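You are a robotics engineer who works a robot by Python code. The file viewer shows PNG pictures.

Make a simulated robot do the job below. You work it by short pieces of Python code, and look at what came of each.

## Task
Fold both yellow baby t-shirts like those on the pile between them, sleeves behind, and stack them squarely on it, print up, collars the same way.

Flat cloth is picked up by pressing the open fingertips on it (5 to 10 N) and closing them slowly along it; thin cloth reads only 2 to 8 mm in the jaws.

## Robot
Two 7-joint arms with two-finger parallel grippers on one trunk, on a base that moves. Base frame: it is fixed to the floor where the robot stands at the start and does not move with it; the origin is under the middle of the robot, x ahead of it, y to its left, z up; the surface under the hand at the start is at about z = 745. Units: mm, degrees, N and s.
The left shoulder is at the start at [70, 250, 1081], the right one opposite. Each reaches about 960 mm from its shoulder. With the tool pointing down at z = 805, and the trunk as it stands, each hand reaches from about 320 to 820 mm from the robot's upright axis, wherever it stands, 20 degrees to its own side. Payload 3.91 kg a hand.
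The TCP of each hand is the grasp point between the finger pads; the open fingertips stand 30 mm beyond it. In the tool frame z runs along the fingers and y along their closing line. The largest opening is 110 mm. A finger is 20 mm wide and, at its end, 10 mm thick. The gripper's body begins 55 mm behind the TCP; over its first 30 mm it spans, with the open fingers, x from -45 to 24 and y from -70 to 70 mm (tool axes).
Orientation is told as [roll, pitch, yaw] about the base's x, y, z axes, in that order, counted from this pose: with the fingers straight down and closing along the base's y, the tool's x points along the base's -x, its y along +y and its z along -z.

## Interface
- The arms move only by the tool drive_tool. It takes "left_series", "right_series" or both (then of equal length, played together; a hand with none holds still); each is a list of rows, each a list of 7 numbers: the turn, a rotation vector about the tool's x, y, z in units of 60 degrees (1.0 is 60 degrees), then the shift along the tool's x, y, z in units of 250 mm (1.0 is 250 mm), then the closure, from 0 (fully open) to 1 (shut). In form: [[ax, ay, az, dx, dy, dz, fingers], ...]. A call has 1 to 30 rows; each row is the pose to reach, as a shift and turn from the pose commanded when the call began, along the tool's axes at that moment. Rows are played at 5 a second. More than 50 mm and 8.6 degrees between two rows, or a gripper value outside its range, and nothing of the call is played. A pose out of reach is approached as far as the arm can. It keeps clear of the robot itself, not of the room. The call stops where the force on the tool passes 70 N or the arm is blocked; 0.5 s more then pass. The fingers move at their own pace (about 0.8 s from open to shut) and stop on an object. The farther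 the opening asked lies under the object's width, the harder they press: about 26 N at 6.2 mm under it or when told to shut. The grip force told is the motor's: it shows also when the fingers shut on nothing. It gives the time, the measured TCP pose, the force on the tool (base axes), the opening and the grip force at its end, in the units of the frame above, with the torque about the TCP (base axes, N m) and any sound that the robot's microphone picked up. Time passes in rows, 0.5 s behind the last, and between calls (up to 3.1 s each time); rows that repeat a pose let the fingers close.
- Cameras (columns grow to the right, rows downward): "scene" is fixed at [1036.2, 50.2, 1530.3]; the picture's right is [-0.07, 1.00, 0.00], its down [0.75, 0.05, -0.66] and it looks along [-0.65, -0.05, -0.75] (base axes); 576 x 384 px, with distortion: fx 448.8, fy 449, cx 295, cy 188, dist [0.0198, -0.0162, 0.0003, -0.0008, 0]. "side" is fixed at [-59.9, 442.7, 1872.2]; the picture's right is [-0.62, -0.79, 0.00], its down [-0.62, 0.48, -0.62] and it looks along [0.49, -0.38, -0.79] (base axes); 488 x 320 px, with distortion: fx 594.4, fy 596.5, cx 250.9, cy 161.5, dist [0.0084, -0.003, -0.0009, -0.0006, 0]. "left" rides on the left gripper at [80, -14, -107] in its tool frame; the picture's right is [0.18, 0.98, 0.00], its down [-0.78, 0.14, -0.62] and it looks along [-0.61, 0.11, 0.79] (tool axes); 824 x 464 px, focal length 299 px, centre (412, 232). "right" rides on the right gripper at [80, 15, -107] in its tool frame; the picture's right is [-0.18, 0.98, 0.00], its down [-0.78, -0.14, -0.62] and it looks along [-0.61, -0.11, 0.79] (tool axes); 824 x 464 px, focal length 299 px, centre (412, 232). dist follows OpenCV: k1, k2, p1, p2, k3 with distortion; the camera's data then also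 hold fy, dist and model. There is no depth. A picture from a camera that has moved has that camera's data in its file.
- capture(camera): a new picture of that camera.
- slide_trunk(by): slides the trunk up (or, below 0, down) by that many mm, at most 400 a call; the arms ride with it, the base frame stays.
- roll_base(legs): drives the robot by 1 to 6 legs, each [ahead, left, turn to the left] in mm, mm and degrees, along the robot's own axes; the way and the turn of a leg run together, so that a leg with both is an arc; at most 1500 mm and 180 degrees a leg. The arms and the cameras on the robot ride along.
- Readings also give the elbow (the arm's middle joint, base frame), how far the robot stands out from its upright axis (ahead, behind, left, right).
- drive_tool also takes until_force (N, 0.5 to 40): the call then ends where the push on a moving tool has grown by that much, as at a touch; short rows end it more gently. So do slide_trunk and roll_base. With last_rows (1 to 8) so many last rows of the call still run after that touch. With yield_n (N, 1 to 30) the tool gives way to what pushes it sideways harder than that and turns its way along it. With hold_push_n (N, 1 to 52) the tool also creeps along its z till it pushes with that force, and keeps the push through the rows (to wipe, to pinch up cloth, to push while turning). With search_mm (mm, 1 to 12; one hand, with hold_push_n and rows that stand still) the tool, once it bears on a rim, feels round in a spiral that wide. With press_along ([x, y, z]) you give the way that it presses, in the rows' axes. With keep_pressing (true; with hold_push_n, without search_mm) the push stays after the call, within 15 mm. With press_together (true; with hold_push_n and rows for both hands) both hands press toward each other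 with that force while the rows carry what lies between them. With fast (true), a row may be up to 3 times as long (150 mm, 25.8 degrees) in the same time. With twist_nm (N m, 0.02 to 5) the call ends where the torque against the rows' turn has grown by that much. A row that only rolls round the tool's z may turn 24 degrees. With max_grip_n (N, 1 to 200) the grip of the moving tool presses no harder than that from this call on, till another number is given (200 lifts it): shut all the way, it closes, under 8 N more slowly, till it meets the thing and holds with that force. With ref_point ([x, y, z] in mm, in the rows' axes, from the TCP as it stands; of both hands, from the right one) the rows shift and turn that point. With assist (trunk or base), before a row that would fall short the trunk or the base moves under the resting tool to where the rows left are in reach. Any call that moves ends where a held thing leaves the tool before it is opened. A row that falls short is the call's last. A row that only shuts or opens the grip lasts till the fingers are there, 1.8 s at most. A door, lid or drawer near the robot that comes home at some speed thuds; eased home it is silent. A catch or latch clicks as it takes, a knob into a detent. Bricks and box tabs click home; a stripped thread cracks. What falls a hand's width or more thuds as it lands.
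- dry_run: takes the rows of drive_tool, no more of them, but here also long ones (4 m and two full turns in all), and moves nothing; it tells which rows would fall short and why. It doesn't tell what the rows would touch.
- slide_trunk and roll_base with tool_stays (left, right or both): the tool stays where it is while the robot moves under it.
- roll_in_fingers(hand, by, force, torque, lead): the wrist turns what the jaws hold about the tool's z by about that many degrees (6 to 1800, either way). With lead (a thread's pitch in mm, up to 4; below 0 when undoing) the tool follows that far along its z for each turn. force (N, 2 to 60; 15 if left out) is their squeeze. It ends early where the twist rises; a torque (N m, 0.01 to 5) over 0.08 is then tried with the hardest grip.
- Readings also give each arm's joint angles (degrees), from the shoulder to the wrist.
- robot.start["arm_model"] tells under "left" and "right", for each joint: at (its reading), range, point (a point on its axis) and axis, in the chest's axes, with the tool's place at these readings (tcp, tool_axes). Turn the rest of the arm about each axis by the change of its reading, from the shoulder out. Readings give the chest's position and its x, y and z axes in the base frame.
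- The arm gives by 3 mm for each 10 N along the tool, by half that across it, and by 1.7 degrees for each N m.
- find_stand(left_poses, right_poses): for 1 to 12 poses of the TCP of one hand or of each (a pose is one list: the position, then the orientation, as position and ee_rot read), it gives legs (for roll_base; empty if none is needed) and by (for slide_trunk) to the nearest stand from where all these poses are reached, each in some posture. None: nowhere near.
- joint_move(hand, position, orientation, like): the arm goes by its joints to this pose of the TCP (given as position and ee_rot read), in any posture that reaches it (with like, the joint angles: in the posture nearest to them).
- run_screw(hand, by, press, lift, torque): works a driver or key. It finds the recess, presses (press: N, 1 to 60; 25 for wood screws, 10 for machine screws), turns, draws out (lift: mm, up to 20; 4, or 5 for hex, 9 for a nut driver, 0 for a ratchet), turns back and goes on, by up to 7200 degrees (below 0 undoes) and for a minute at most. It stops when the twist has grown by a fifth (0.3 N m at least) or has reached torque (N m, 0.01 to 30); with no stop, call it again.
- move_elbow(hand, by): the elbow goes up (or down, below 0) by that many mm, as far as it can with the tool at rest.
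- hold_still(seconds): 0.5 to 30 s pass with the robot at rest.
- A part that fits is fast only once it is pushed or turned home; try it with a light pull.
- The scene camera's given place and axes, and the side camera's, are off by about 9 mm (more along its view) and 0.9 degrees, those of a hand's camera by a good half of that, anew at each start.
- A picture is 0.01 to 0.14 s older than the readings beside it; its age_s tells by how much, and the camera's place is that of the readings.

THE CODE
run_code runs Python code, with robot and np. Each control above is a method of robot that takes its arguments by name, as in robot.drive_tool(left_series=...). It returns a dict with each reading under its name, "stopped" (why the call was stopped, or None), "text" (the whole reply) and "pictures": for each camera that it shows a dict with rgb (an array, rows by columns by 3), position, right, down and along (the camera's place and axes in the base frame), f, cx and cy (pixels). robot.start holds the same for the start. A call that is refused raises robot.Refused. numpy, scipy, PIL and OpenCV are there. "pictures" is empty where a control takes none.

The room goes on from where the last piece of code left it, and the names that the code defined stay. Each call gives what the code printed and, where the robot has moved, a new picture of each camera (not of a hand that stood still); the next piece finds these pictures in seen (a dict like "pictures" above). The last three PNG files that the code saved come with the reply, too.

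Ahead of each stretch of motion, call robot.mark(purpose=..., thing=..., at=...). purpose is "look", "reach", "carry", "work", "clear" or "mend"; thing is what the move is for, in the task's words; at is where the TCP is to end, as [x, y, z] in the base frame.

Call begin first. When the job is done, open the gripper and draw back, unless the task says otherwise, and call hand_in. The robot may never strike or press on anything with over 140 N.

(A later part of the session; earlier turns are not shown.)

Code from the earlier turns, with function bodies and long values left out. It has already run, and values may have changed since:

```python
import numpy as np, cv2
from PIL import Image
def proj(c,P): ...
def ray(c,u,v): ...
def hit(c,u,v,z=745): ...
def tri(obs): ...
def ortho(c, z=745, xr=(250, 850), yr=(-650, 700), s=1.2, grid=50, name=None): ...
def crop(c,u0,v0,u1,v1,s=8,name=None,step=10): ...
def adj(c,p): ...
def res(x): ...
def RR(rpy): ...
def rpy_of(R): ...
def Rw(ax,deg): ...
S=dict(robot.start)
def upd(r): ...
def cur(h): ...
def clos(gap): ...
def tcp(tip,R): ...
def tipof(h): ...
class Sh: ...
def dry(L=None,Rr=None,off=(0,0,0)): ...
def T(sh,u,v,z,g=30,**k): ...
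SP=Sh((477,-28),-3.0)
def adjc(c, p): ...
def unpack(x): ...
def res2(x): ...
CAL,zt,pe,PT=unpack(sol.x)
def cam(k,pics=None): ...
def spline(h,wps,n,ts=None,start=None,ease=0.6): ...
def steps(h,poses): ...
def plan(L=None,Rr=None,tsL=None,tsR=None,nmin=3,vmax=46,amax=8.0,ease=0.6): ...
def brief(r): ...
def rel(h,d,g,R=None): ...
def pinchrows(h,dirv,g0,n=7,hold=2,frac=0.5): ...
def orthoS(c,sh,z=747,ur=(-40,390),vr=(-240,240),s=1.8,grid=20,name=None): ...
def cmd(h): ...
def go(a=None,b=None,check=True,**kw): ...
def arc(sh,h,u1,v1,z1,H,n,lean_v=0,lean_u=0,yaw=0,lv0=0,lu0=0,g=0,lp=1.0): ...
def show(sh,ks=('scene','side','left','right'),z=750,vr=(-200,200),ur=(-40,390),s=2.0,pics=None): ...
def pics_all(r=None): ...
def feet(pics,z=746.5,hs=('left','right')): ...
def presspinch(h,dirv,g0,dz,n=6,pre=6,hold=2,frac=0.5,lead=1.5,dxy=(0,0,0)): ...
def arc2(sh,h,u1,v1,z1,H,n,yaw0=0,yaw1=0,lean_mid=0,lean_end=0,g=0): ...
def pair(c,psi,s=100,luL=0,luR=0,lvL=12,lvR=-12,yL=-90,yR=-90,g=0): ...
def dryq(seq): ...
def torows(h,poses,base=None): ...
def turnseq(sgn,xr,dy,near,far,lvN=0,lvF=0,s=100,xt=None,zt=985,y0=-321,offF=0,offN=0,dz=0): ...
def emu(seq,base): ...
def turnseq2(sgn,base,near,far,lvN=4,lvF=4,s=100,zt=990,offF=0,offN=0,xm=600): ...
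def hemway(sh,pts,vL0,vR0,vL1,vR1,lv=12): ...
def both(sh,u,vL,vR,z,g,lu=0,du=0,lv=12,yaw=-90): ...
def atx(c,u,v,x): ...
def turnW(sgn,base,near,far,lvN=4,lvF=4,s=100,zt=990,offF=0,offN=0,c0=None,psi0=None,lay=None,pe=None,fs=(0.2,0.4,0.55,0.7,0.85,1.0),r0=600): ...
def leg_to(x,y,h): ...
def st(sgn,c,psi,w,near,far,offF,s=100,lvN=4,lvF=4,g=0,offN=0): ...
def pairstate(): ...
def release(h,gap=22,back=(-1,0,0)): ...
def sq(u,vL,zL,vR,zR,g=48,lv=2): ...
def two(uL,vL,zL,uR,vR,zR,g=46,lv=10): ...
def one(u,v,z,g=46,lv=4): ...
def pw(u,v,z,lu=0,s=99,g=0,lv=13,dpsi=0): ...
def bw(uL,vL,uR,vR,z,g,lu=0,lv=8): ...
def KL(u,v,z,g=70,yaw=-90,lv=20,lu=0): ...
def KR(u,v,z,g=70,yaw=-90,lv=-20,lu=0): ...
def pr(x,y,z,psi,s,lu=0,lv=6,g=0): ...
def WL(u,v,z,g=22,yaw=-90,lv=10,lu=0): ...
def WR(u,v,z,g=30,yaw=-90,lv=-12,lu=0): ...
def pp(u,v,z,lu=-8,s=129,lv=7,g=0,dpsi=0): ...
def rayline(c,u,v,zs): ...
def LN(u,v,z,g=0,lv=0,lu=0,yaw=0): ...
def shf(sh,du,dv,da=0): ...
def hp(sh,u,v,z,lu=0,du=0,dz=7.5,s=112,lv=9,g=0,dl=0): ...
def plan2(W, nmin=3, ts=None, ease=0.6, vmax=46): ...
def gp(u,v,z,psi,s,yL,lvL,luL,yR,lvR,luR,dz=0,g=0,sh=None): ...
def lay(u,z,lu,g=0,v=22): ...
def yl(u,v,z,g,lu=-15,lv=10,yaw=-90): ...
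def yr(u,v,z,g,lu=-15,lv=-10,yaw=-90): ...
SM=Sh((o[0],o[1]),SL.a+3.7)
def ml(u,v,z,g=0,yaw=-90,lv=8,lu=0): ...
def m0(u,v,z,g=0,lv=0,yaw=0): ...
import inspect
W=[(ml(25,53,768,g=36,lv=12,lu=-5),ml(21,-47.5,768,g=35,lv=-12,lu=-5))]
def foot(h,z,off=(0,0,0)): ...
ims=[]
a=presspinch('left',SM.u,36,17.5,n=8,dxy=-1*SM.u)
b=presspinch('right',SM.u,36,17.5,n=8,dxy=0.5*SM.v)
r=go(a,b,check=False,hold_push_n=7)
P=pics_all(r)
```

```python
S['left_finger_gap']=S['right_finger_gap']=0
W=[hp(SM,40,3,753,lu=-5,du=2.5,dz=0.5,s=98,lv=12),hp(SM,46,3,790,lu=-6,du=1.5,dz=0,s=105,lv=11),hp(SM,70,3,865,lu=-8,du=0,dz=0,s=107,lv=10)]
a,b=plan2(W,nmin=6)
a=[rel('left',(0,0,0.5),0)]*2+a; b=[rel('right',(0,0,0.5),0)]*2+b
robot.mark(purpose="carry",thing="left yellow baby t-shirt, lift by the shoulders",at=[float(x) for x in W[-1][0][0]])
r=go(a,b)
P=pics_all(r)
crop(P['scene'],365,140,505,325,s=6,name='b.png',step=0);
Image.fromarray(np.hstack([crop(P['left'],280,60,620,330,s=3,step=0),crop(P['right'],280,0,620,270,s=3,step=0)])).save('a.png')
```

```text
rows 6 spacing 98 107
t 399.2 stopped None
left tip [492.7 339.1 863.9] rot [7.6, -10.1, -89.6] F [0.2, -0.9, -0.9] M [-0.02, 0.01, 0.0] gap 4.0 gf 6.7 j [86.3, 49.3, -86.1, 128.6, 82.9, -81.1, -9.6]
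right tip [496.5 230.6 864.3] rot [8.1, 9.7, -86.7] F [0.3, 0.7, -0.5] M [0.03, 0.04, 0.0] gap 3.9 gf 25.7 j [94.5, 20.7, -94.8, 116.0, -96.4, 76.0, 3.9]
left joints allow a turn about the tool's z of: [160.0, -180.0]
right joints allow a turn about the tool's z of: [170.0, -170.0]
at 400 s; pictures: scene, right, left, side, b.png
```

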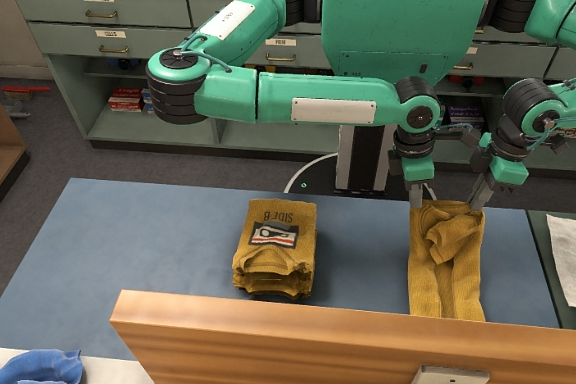

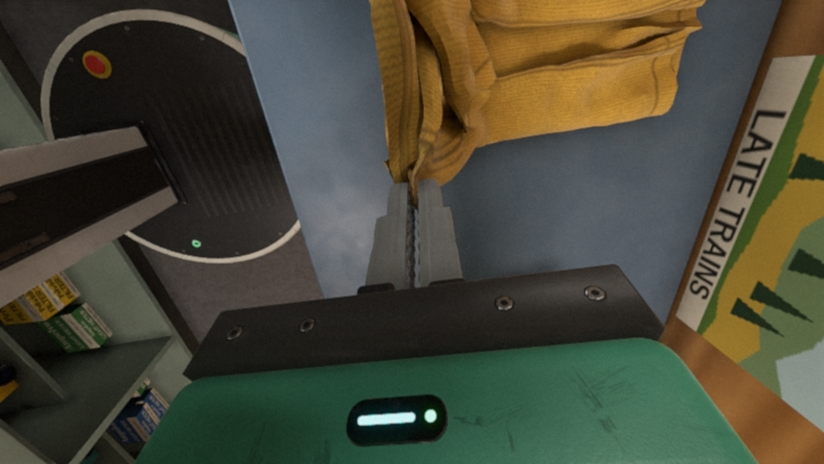

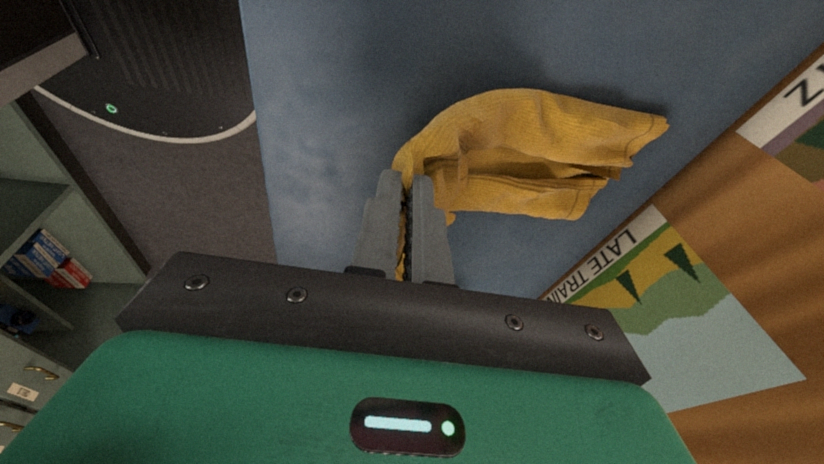

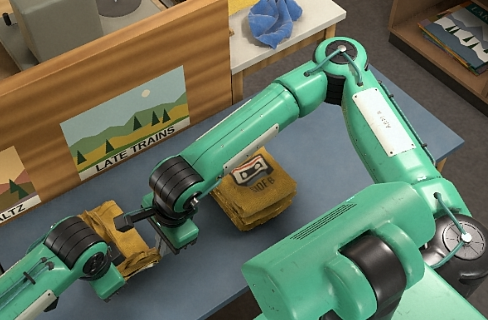

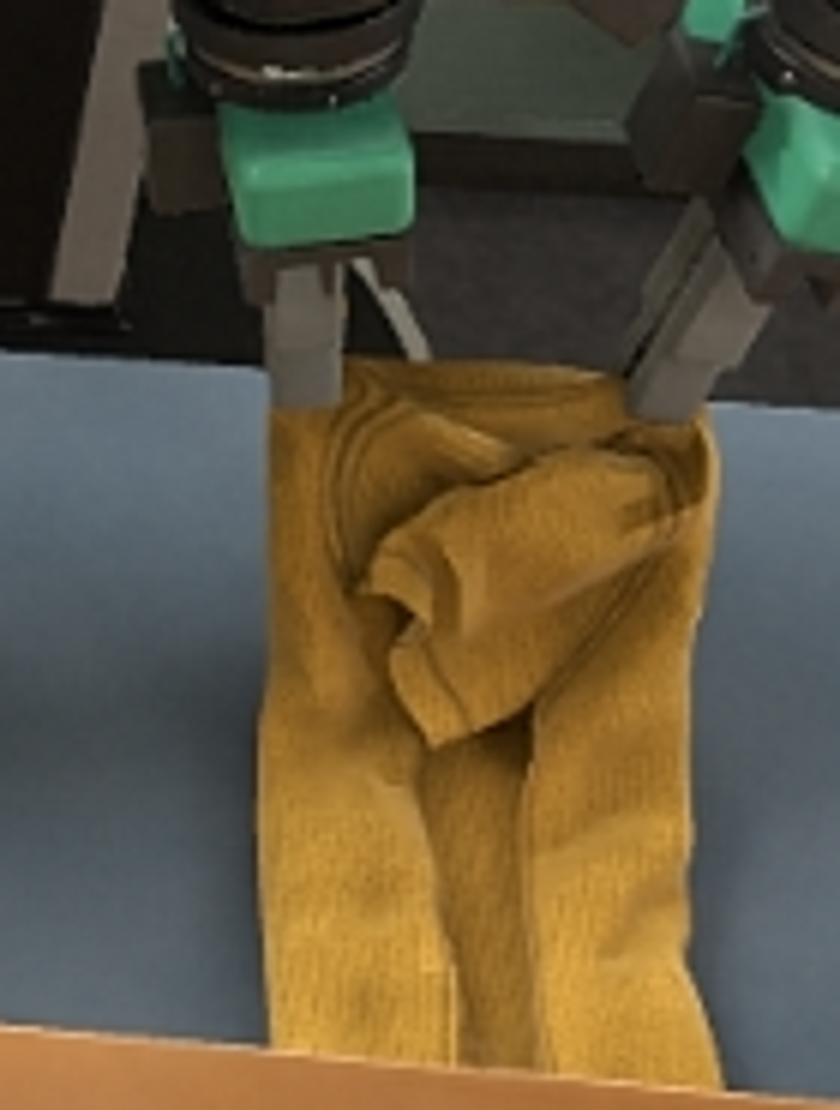

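```python
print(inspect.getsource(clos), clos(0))
print(r['text'])
crop(P['left'],340,100,520,290,s=6,step=0,name='a.png')
crop(P['right'],330,0,530,230,s=5,step=0,name='b.png')
crop(P['side'],60,190,200,300,s=8,step=0,name='c.png');
```

```text
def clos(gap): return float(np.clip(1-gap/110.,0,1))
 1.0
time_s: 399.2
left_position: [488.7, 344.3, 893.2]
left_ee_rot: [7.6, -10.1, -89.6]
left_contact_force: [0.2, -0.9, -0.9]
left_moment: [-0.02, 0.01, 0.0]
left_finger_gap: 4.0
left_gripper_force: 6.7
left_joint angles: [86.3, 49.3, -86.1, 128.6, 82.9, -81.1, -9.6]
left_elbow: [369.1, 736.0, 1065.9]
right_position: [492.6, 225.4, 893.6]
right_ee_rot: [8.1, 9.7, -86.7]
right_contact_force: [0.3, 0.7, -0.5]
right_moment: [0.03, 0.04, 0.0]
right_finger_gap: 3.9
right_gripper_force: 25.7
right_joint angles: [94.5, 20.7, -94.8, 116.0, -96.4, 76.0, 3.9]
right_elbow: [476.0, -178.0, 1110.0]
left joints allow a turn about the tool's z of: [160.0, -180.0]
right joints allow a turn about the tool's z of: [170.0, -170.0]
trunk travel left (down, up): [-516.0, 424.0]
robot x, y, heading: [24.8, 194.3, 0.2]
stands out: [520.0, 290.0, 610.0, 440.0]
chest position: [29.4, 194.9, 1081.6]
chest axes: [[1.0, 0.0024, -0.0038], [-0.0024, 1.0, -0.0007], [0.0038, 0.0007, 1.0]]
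at 400 s; pictures: a.png, b.png, c.png
```

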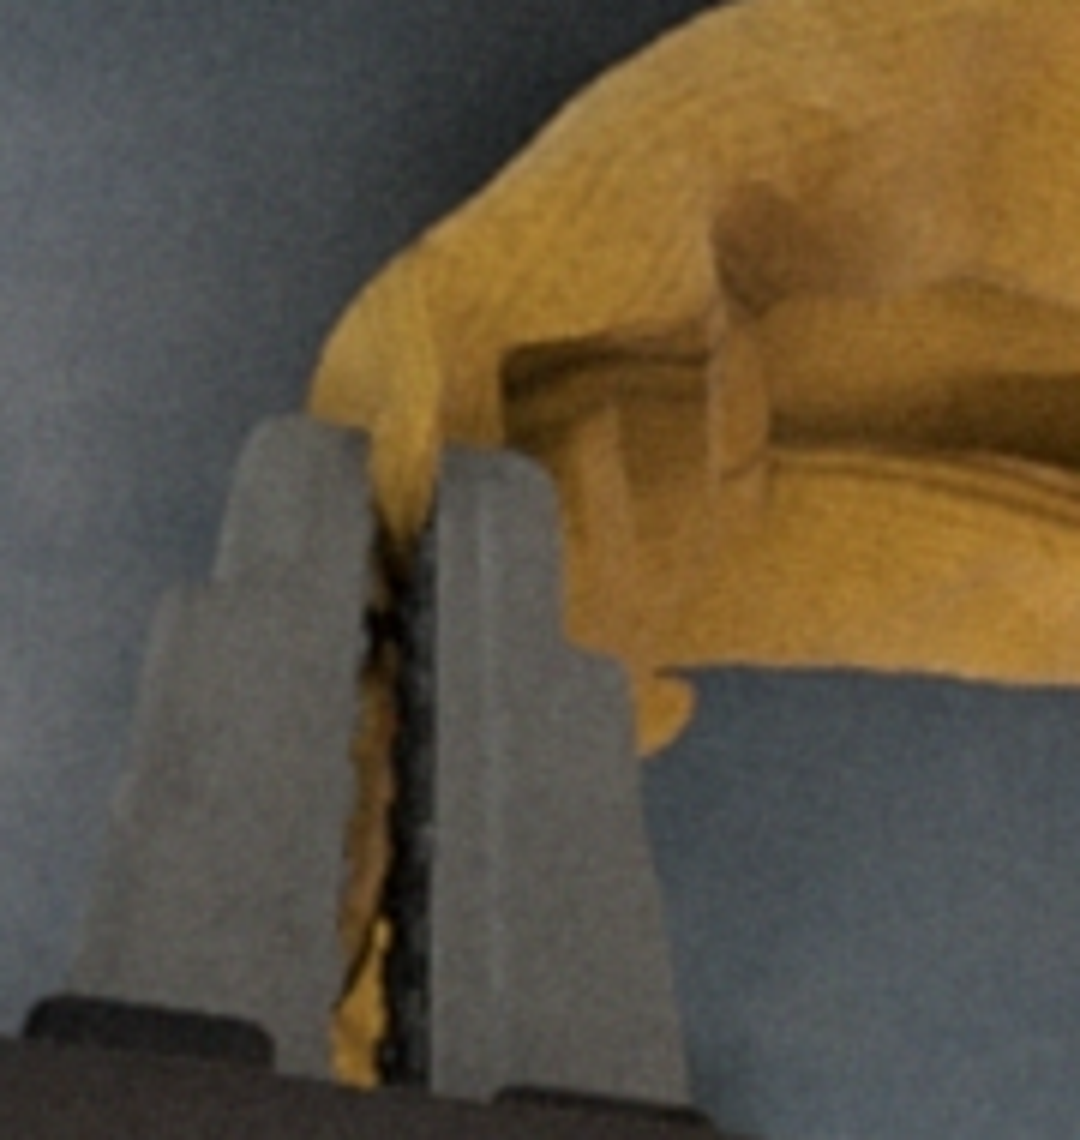

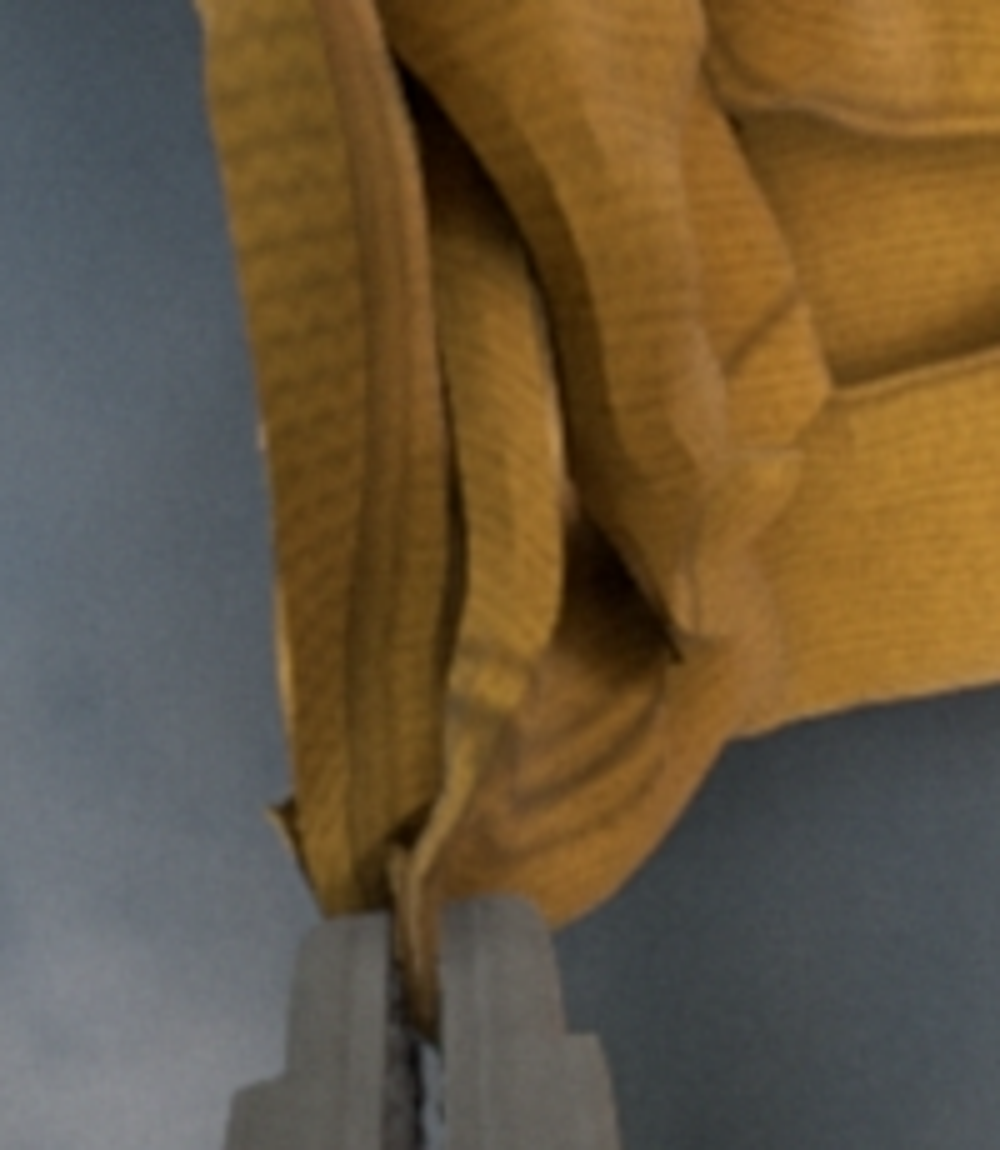

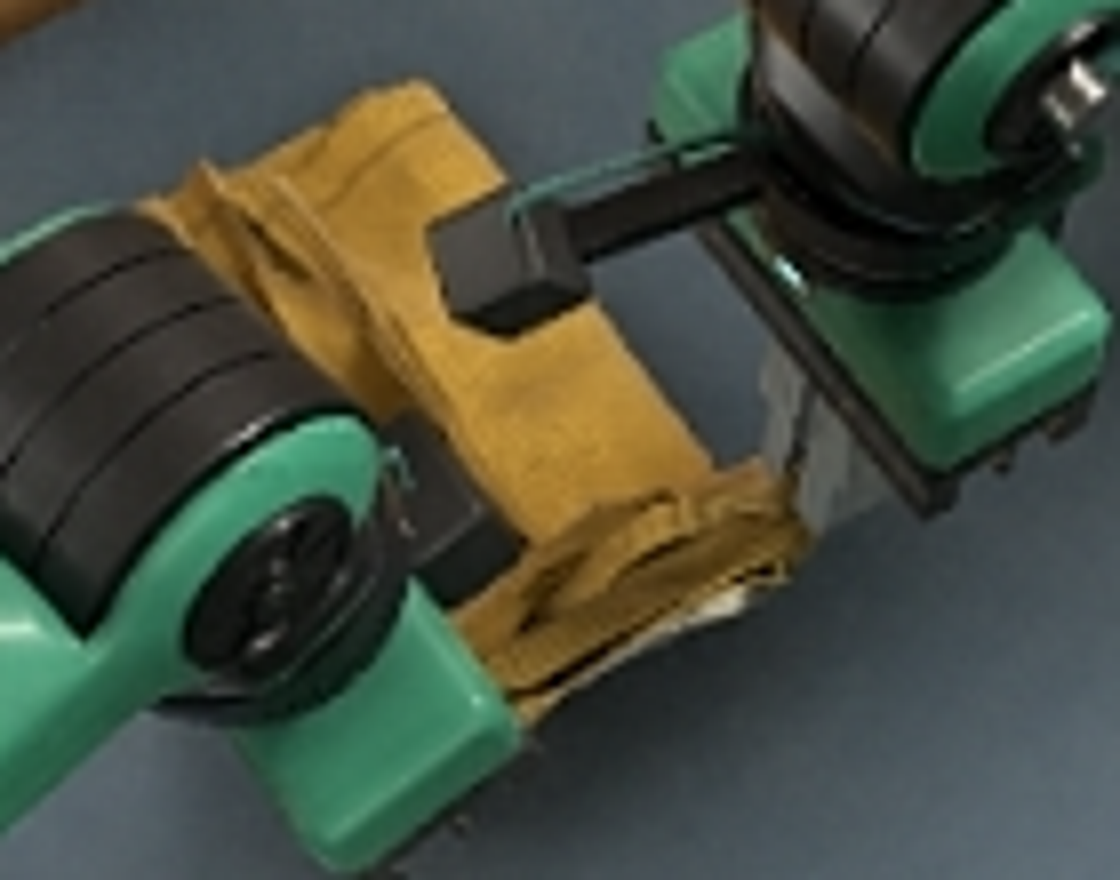

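```python
import linecache
ks=[k for k in linecache.cache if not k.startswith('/') or 'piece' in k]
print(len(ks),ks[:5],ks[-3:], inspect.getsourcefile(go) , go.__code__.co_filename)
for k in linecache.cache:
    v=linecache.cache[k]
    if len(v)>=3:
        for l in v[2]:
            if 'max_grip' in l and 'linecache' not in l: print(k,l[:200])
```

```text
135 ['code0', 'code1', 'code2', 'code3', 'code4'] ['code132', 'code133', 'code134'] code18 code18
at 400 s; pictures: none, as the robot has not moved
```

```python
S['left_finger_gap']=S['right_finger_gap']=0
W=[hp(SM,112,3,945,lu=-8,dz=0,s=105.5,lv=10),hp(SM,172,1,1030,lu=-8,dz=0,s=105,lv=10)]
a,b=plan2(W,nmin=7)
robot.mark(purpose="carry",thing="left yellow baby t-shirt, lift by the shoulders",at=[float(x) for x in W[-1][0][0]])
r=go(a,b)
P=pics_all(r)
crop(P['scene'],385,140,545,335,s=6,name='b.png',step=0);
Image.fromarray(np.hstack([crop(P['left'],280,20,620,290,s=3,step=0),crop(P['right'],280,0,620,270,s=3,step=0)])).save('a.png')
```

```text
rows 7 spacing 105 108
t 402.0 stopped None
left tip [ 594.   339.  1030.3] rot [8.5, -9.7, -89.3] F [0.2, -0.4, -0.7] M [-0.07, 0.02, 0.0] gap 4.0 gf 6.7 j [100.2, 41.3, -77.6, 106.2, 98.6, -93.8, -21.9]
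right tip [ 597.3  232.1 1030. ] rot [8.2, 9.7, -86.7] F [0.0, 0.6, 0.0] M [0.01, 0.02, -0.01] gap 3.9 gf 25.5 j [104.9, 18.0, -84.1, 94.1, -80.5, 87.7, -14.8]
left joints allow a turn about the tool's z of: [150.0, -190.0]
right joints allow a turn about the tool's z of: [190.0, -150.0]
at 402 s; pictures: scene, right, left, side, b.png
```

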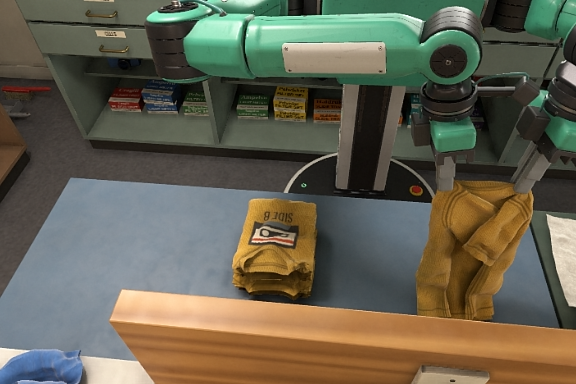

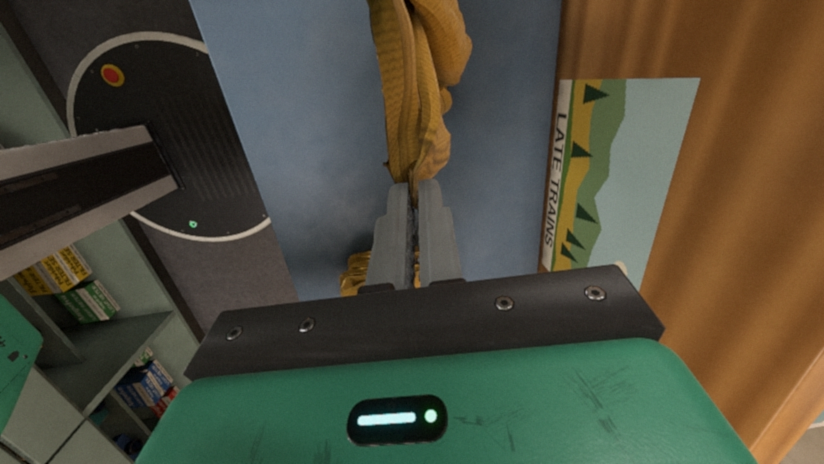

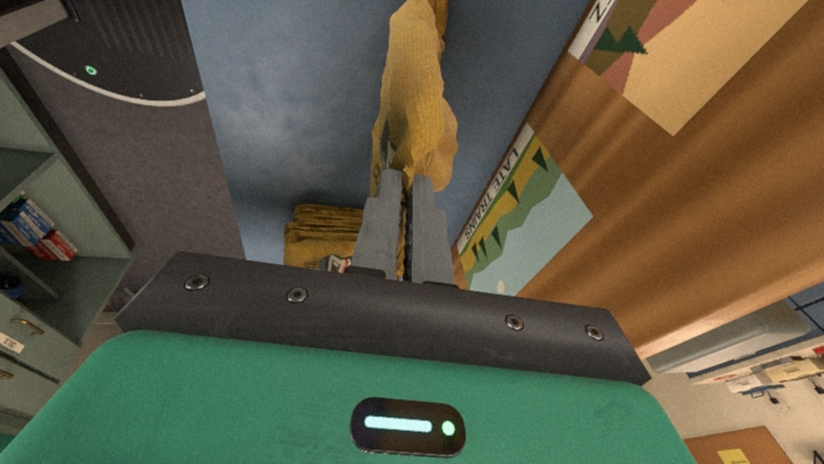

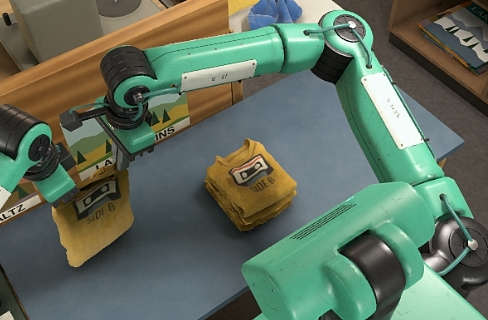

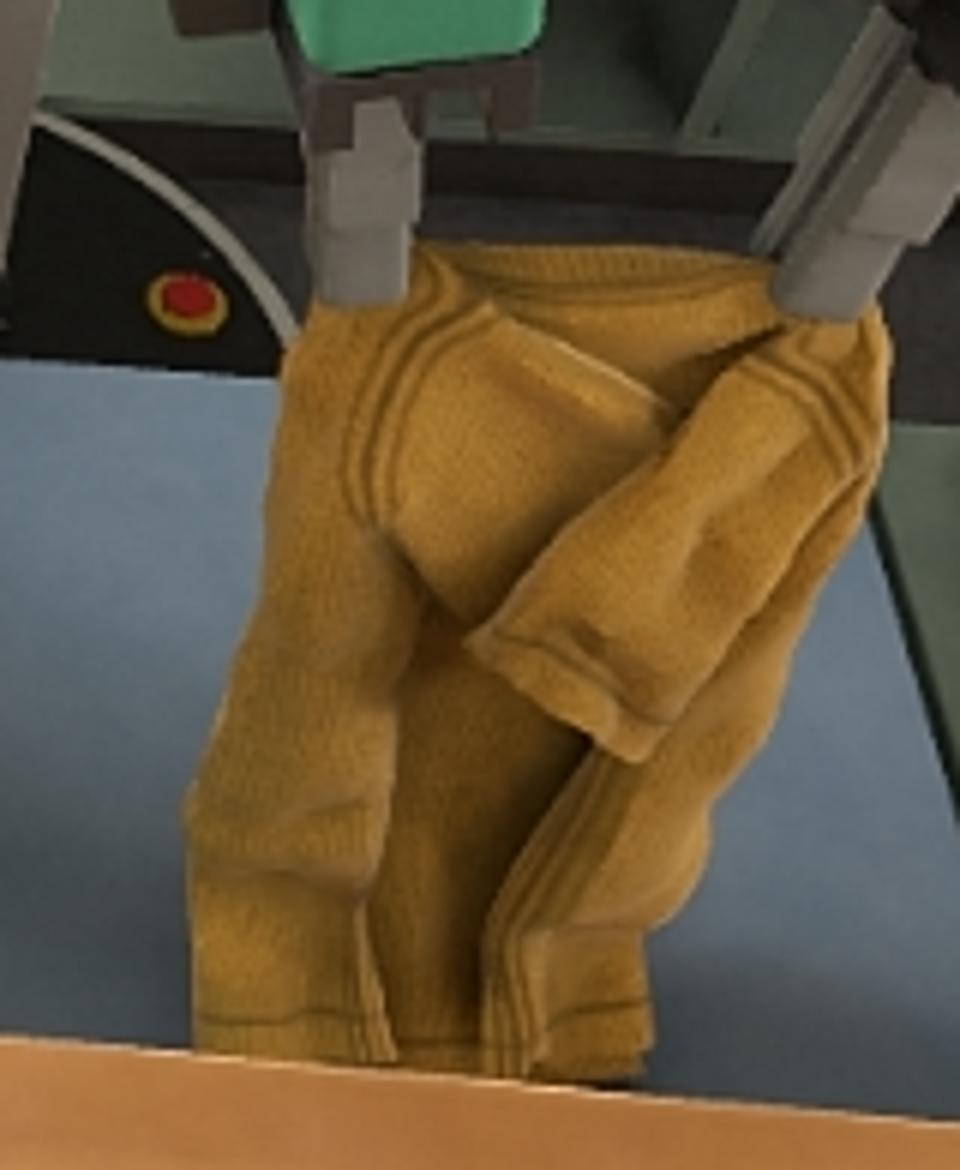

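```python
S['left_finger_gap']=S['right_finger_gap']=0
W=[pr(606,272,1085,1.5,105,lu=-9,lv=10),pr(611,175,1160,0,105,lu=-10,lv=10),pr(612,60,1180,-2,105,lu=-11,lv=10),pp(135,-3,1176,lu=-12,s=105,lv=10)]
a,b=plan2(W,nmin=20)
robot.mark(purpose="carry",thing="left yellow baby t-shirt, over the pile",at=[float(x) for x in W[-1][0][0]])
r=go(a,b)
if r:
    P=pics_all(r)
    crop(P['scene'],200,100,360,320,s=5,name='b.png',step=10);
    crop(P['side'],170,40,350,250,s=5,name='a.png',step=10);
    print(pairstate())
```

```text
rows 20 spacing 104 107
t 407.6 stopped None
left tip [ 614.2   14.3 1177.5] rot [12.0, -10.1, -95.0] F [0.1, -0.7, -0.9] M [-0.01, 0.02, 0.02] gap 4.0 gf 6.5 j [115.3, -6.3, -76.1, 60.9, 100.2, -96.9, -22.3]
right tip [ 607.4  -91.3 1174.3] rot [12.2, 9.9, -90.9] F [0.3, 0.6, -0.3] M [0.01, 0.05, 0.02] gap 3.8 gf 25.5 j [114.1, 51.1, -76.1, 93.5, -74.0, 105.3, -39.5]
left joints allow a turn about the tool's z of: [150.0, -200.0]
right joints allow a turn about the tool's z of: [210.0, -130.0]
(array([ 610.79162877,  -38.46444512, 1175.91223595]), np.float64(-3.656142954429331), np.float64(105.85234530072152))
at 409 s; pictures: scene, right, left, side, b.png, a.png
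```

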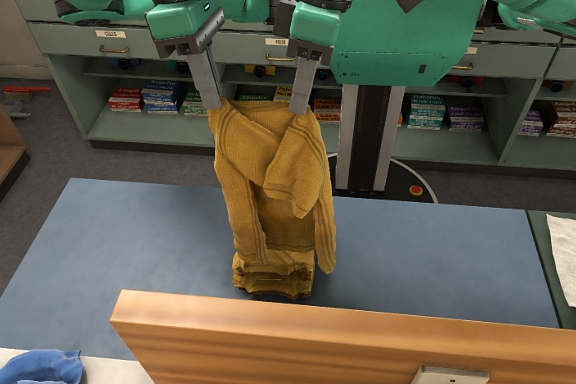

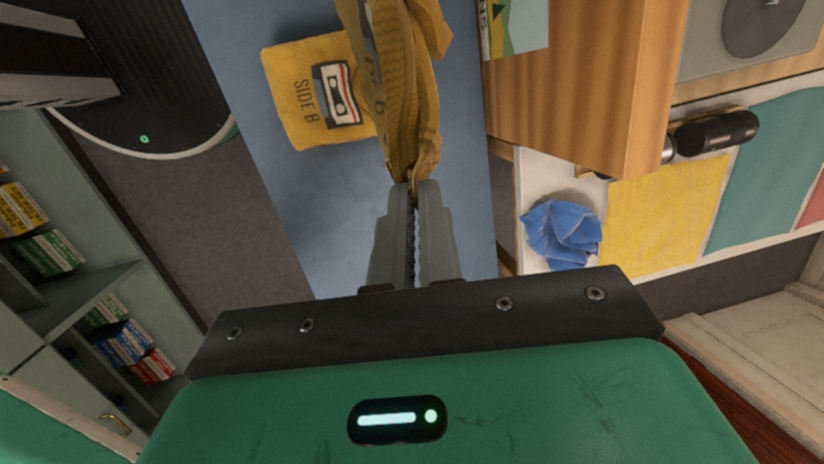

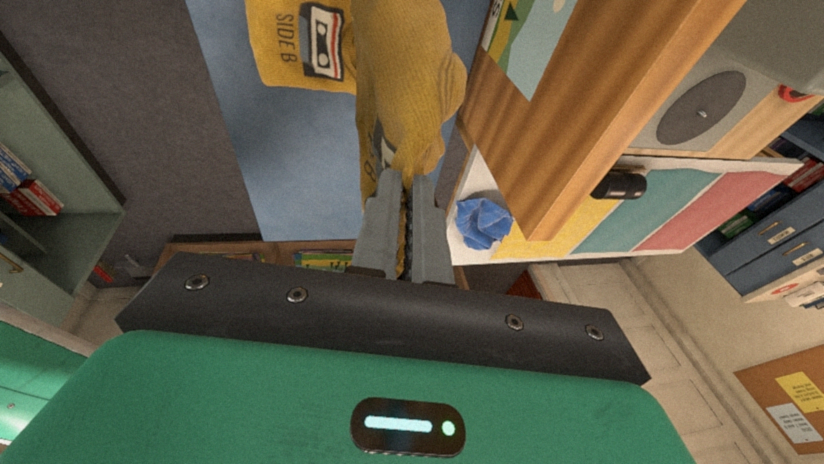

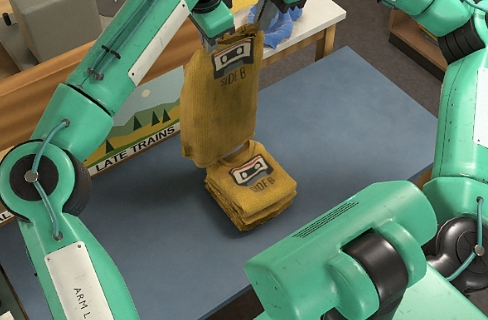

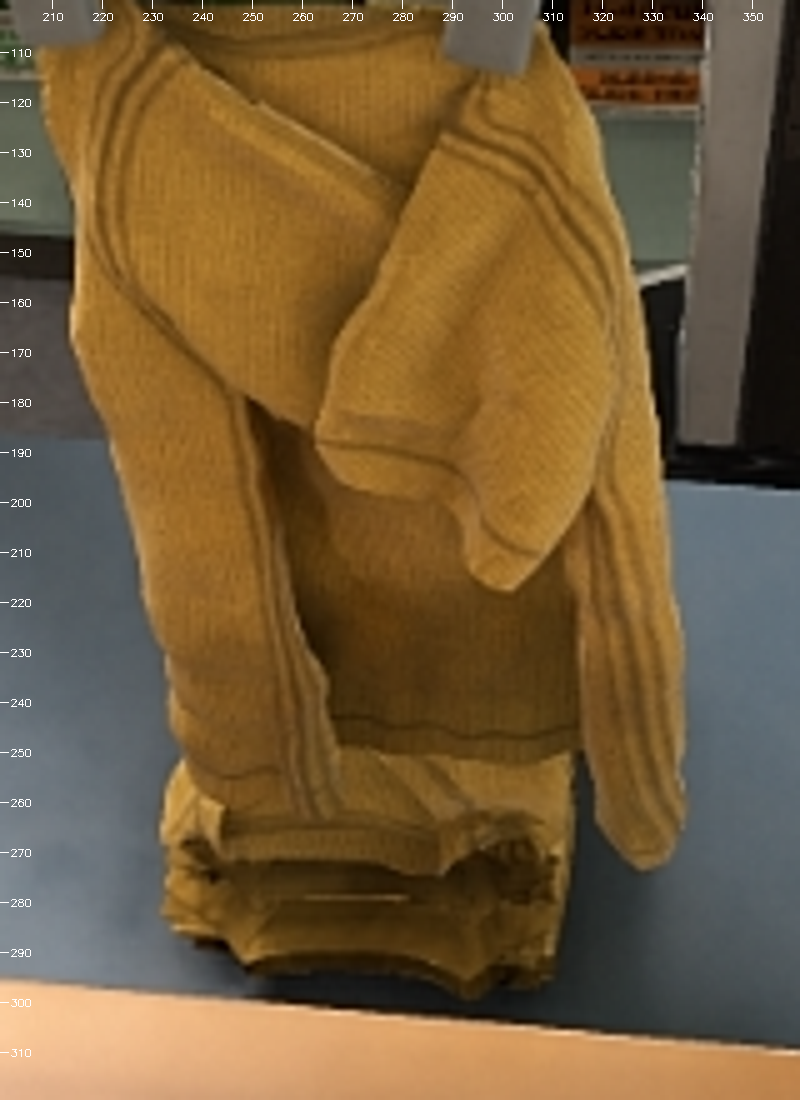

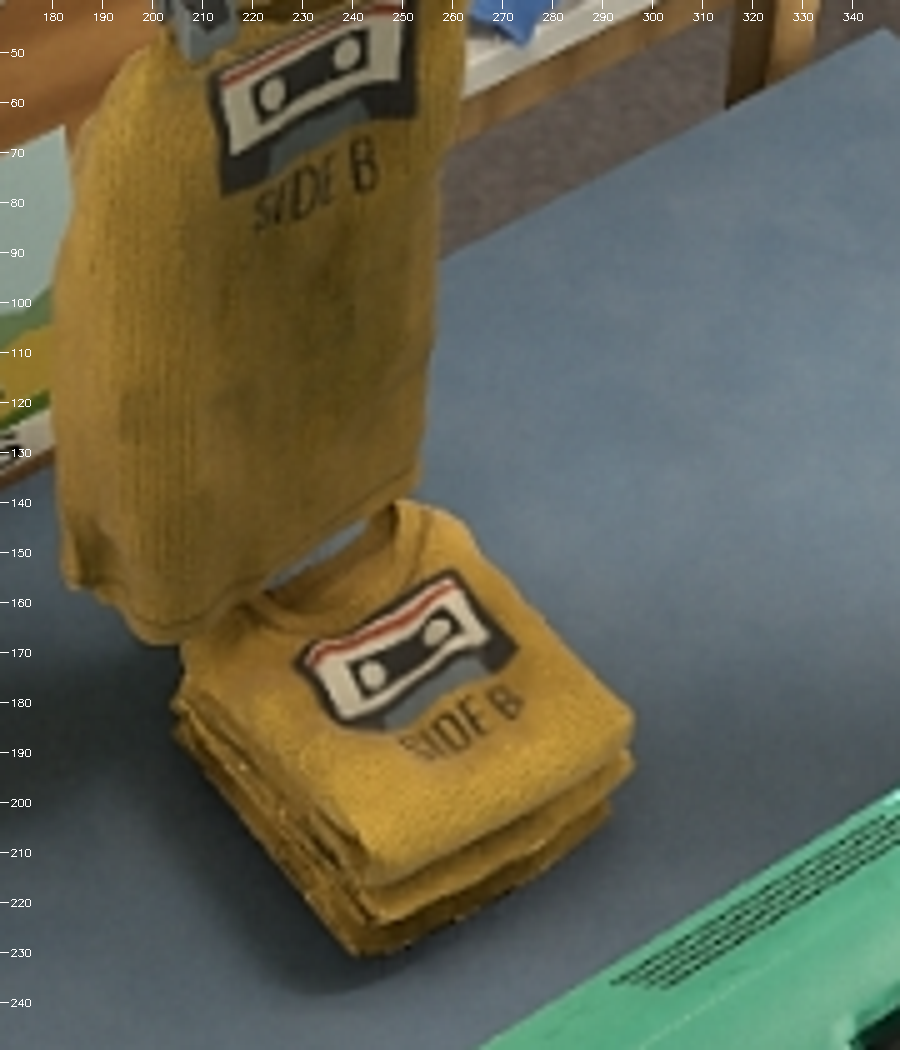

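```python
cs,cd=cam('scene',P),cam('side',P)
for nm,s_,d_ in(('flap tip',(327,273),(186,157)),('flap tip2',(320,266),(184,150)),('hem -v',(234,246),(253,137)),('hem +v',(322,252),(203,168)),('hem mid',(285,250),(228,155))):
    p,e=tri([(cs,*s_),(cd,*d_)]); print(nm,np.round(SP.inv(p)),np.round(e,1))
def vert(c,sh,u,vr=(-150,150),zr=(800,1200),s=2.2):
    H=int((zr[1]-zr[0])*s);W=int((vr[1]-vr[0])*s)
    Z=zr[1]-np.arange(H)/s; V=vr[1]-np.arange(W)/s
    ZZ,VV=np.meshgrid(Z,V,indexing='ij')
    Pw=sh.O+u*sh.u+VV[...,None]*sh.v+ZZ[...,None]*np.array([0,0,1.])
    uv=proj(c,Pw).astype(np.float32)
    im=cv2.remap(np.ascontiguousarray(c['rgb']),uv[...,0],uv[...,1],cv2.INTER_CUBIC); ov=im.copy()
    for z in range(zr[0],zr[1],20): r_=int((zr[1]-z)*s); cv2.line(ov,(0,r_),(W,r_),(255,255,255),1)
    for v in range(-140,150,20): c_=int((vr[1]-v)*s); cv2.line(ov,(c_,0),(c_,H),(255,255,255),1)
    im=cv2.addWeighted(im,0.82,ov,0.18,0)
    for z in range(zr[0],zr[1],20): cv2.putText(im,str(z),(2,int((zr[1]-z)*s)+4),0,0.38,(255,255,255),1)
    for v in range(-140,150,20): cv2.putText(im,str(v),(int((vr[1]-v)*s)-12,12),0,0.35,(255,255,255),1)
    return im
Image.fromarray(np.hstack([vert(cs,SP,145),vert(cd,SP,128)])).save('a.png')
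Image.fromarray(np.hstack([crop(P['left'],230,0,530,230,s=3,step=0),crop(P['right'],240,0,540,230,s=3,step=0)])).save('b.png')
```

```text
flap tip [174. 103. 861.] [0.3 0.3]
flap tip2 [177.  97. 882.] [7. 7.]
hem -v [141. -58. 858.] [8.3 8.3]
hem +v [131.  89. 858.] [1.5 1.5]
hem mid [132.  24. 854.] [0.9 0.9]
at 409 s; pictures: a.png, b.png
```

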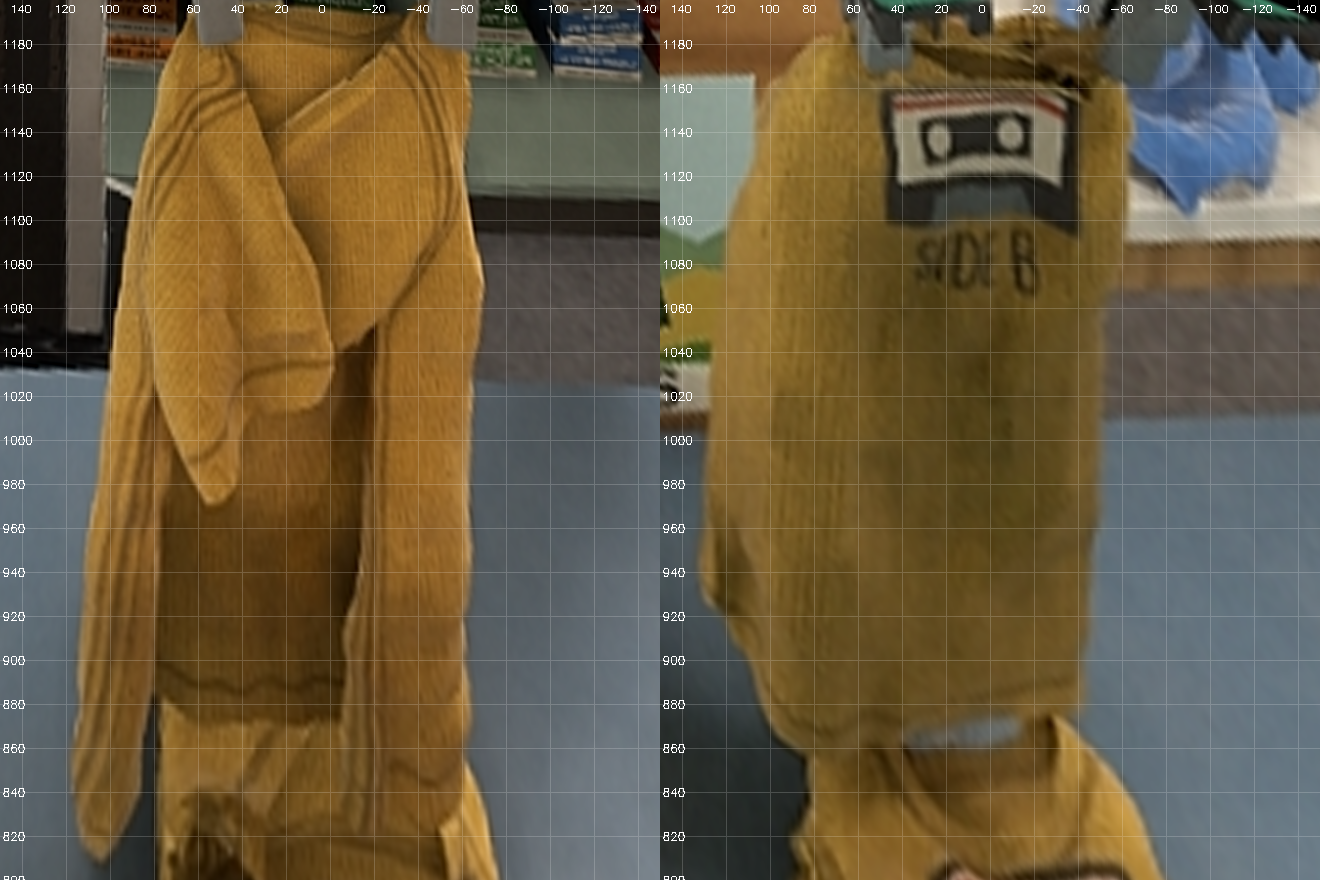

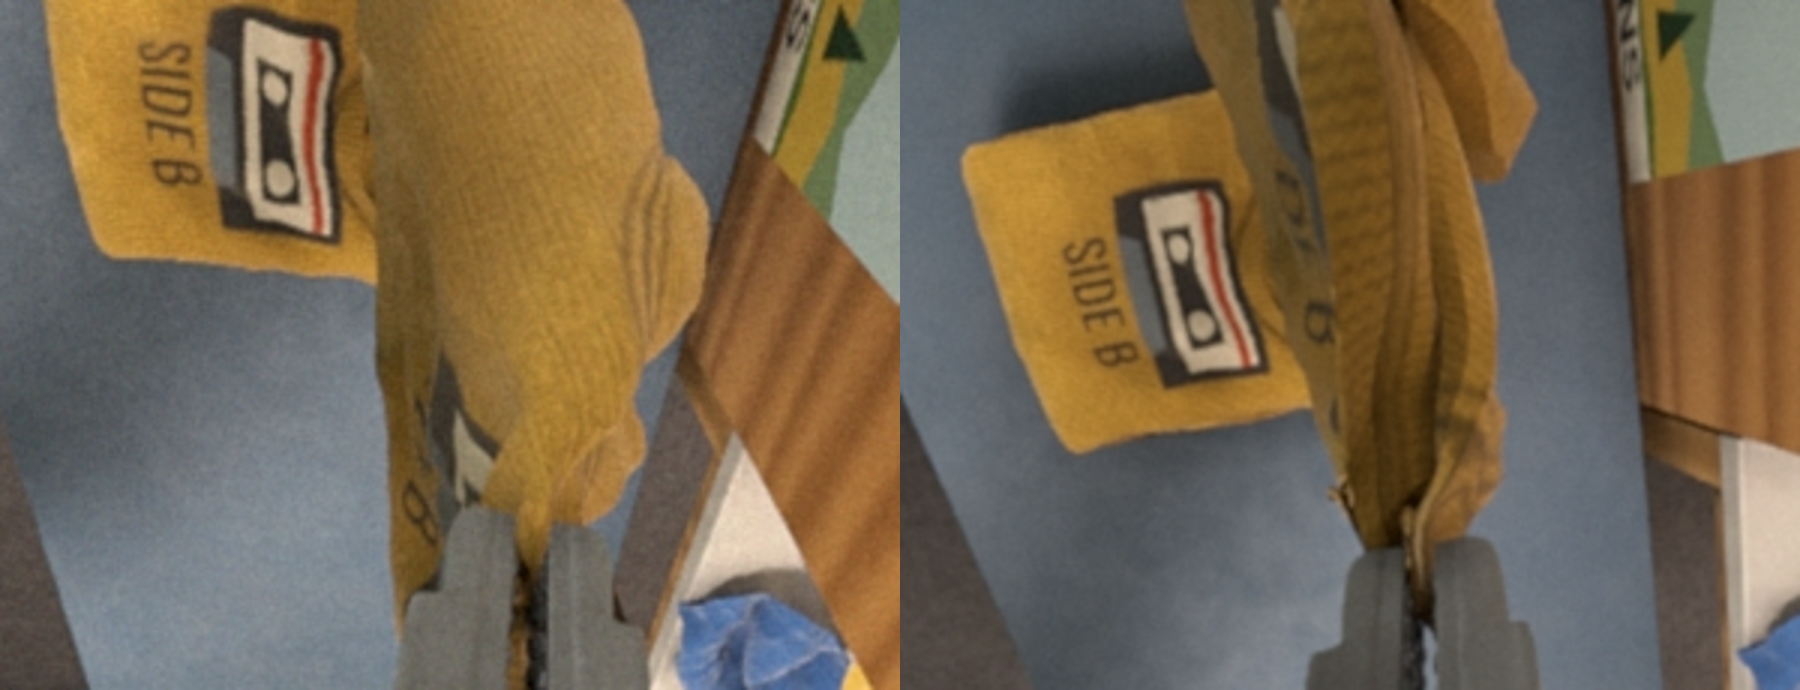

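```python
ims=[orthoS(cam(k,P),SP,z=z,ur=(-60,220),vr=(-120,120),s=2.2) for k,z in(('scene',750),('scene',790),('side',750),('side',830),('left',830),('right',830))]
Image.fromarray(np.vstack([np.hstack(ims[:3]),np.hstack(ims[3:])])).save('a.png')
st=robot.start['pictures']
ims=[orthoS(adjc(st[k],CAL[k]),SP,z=z,ur=(-60,220),vr=(-120,120),s=2.2) for k,z in(('scene',795),('side',795),('right',795))]
Image.fromarray(np.hstack(ims)).save('b.png')
```

```text
at 409 s; pictures: a.png, b.png
```

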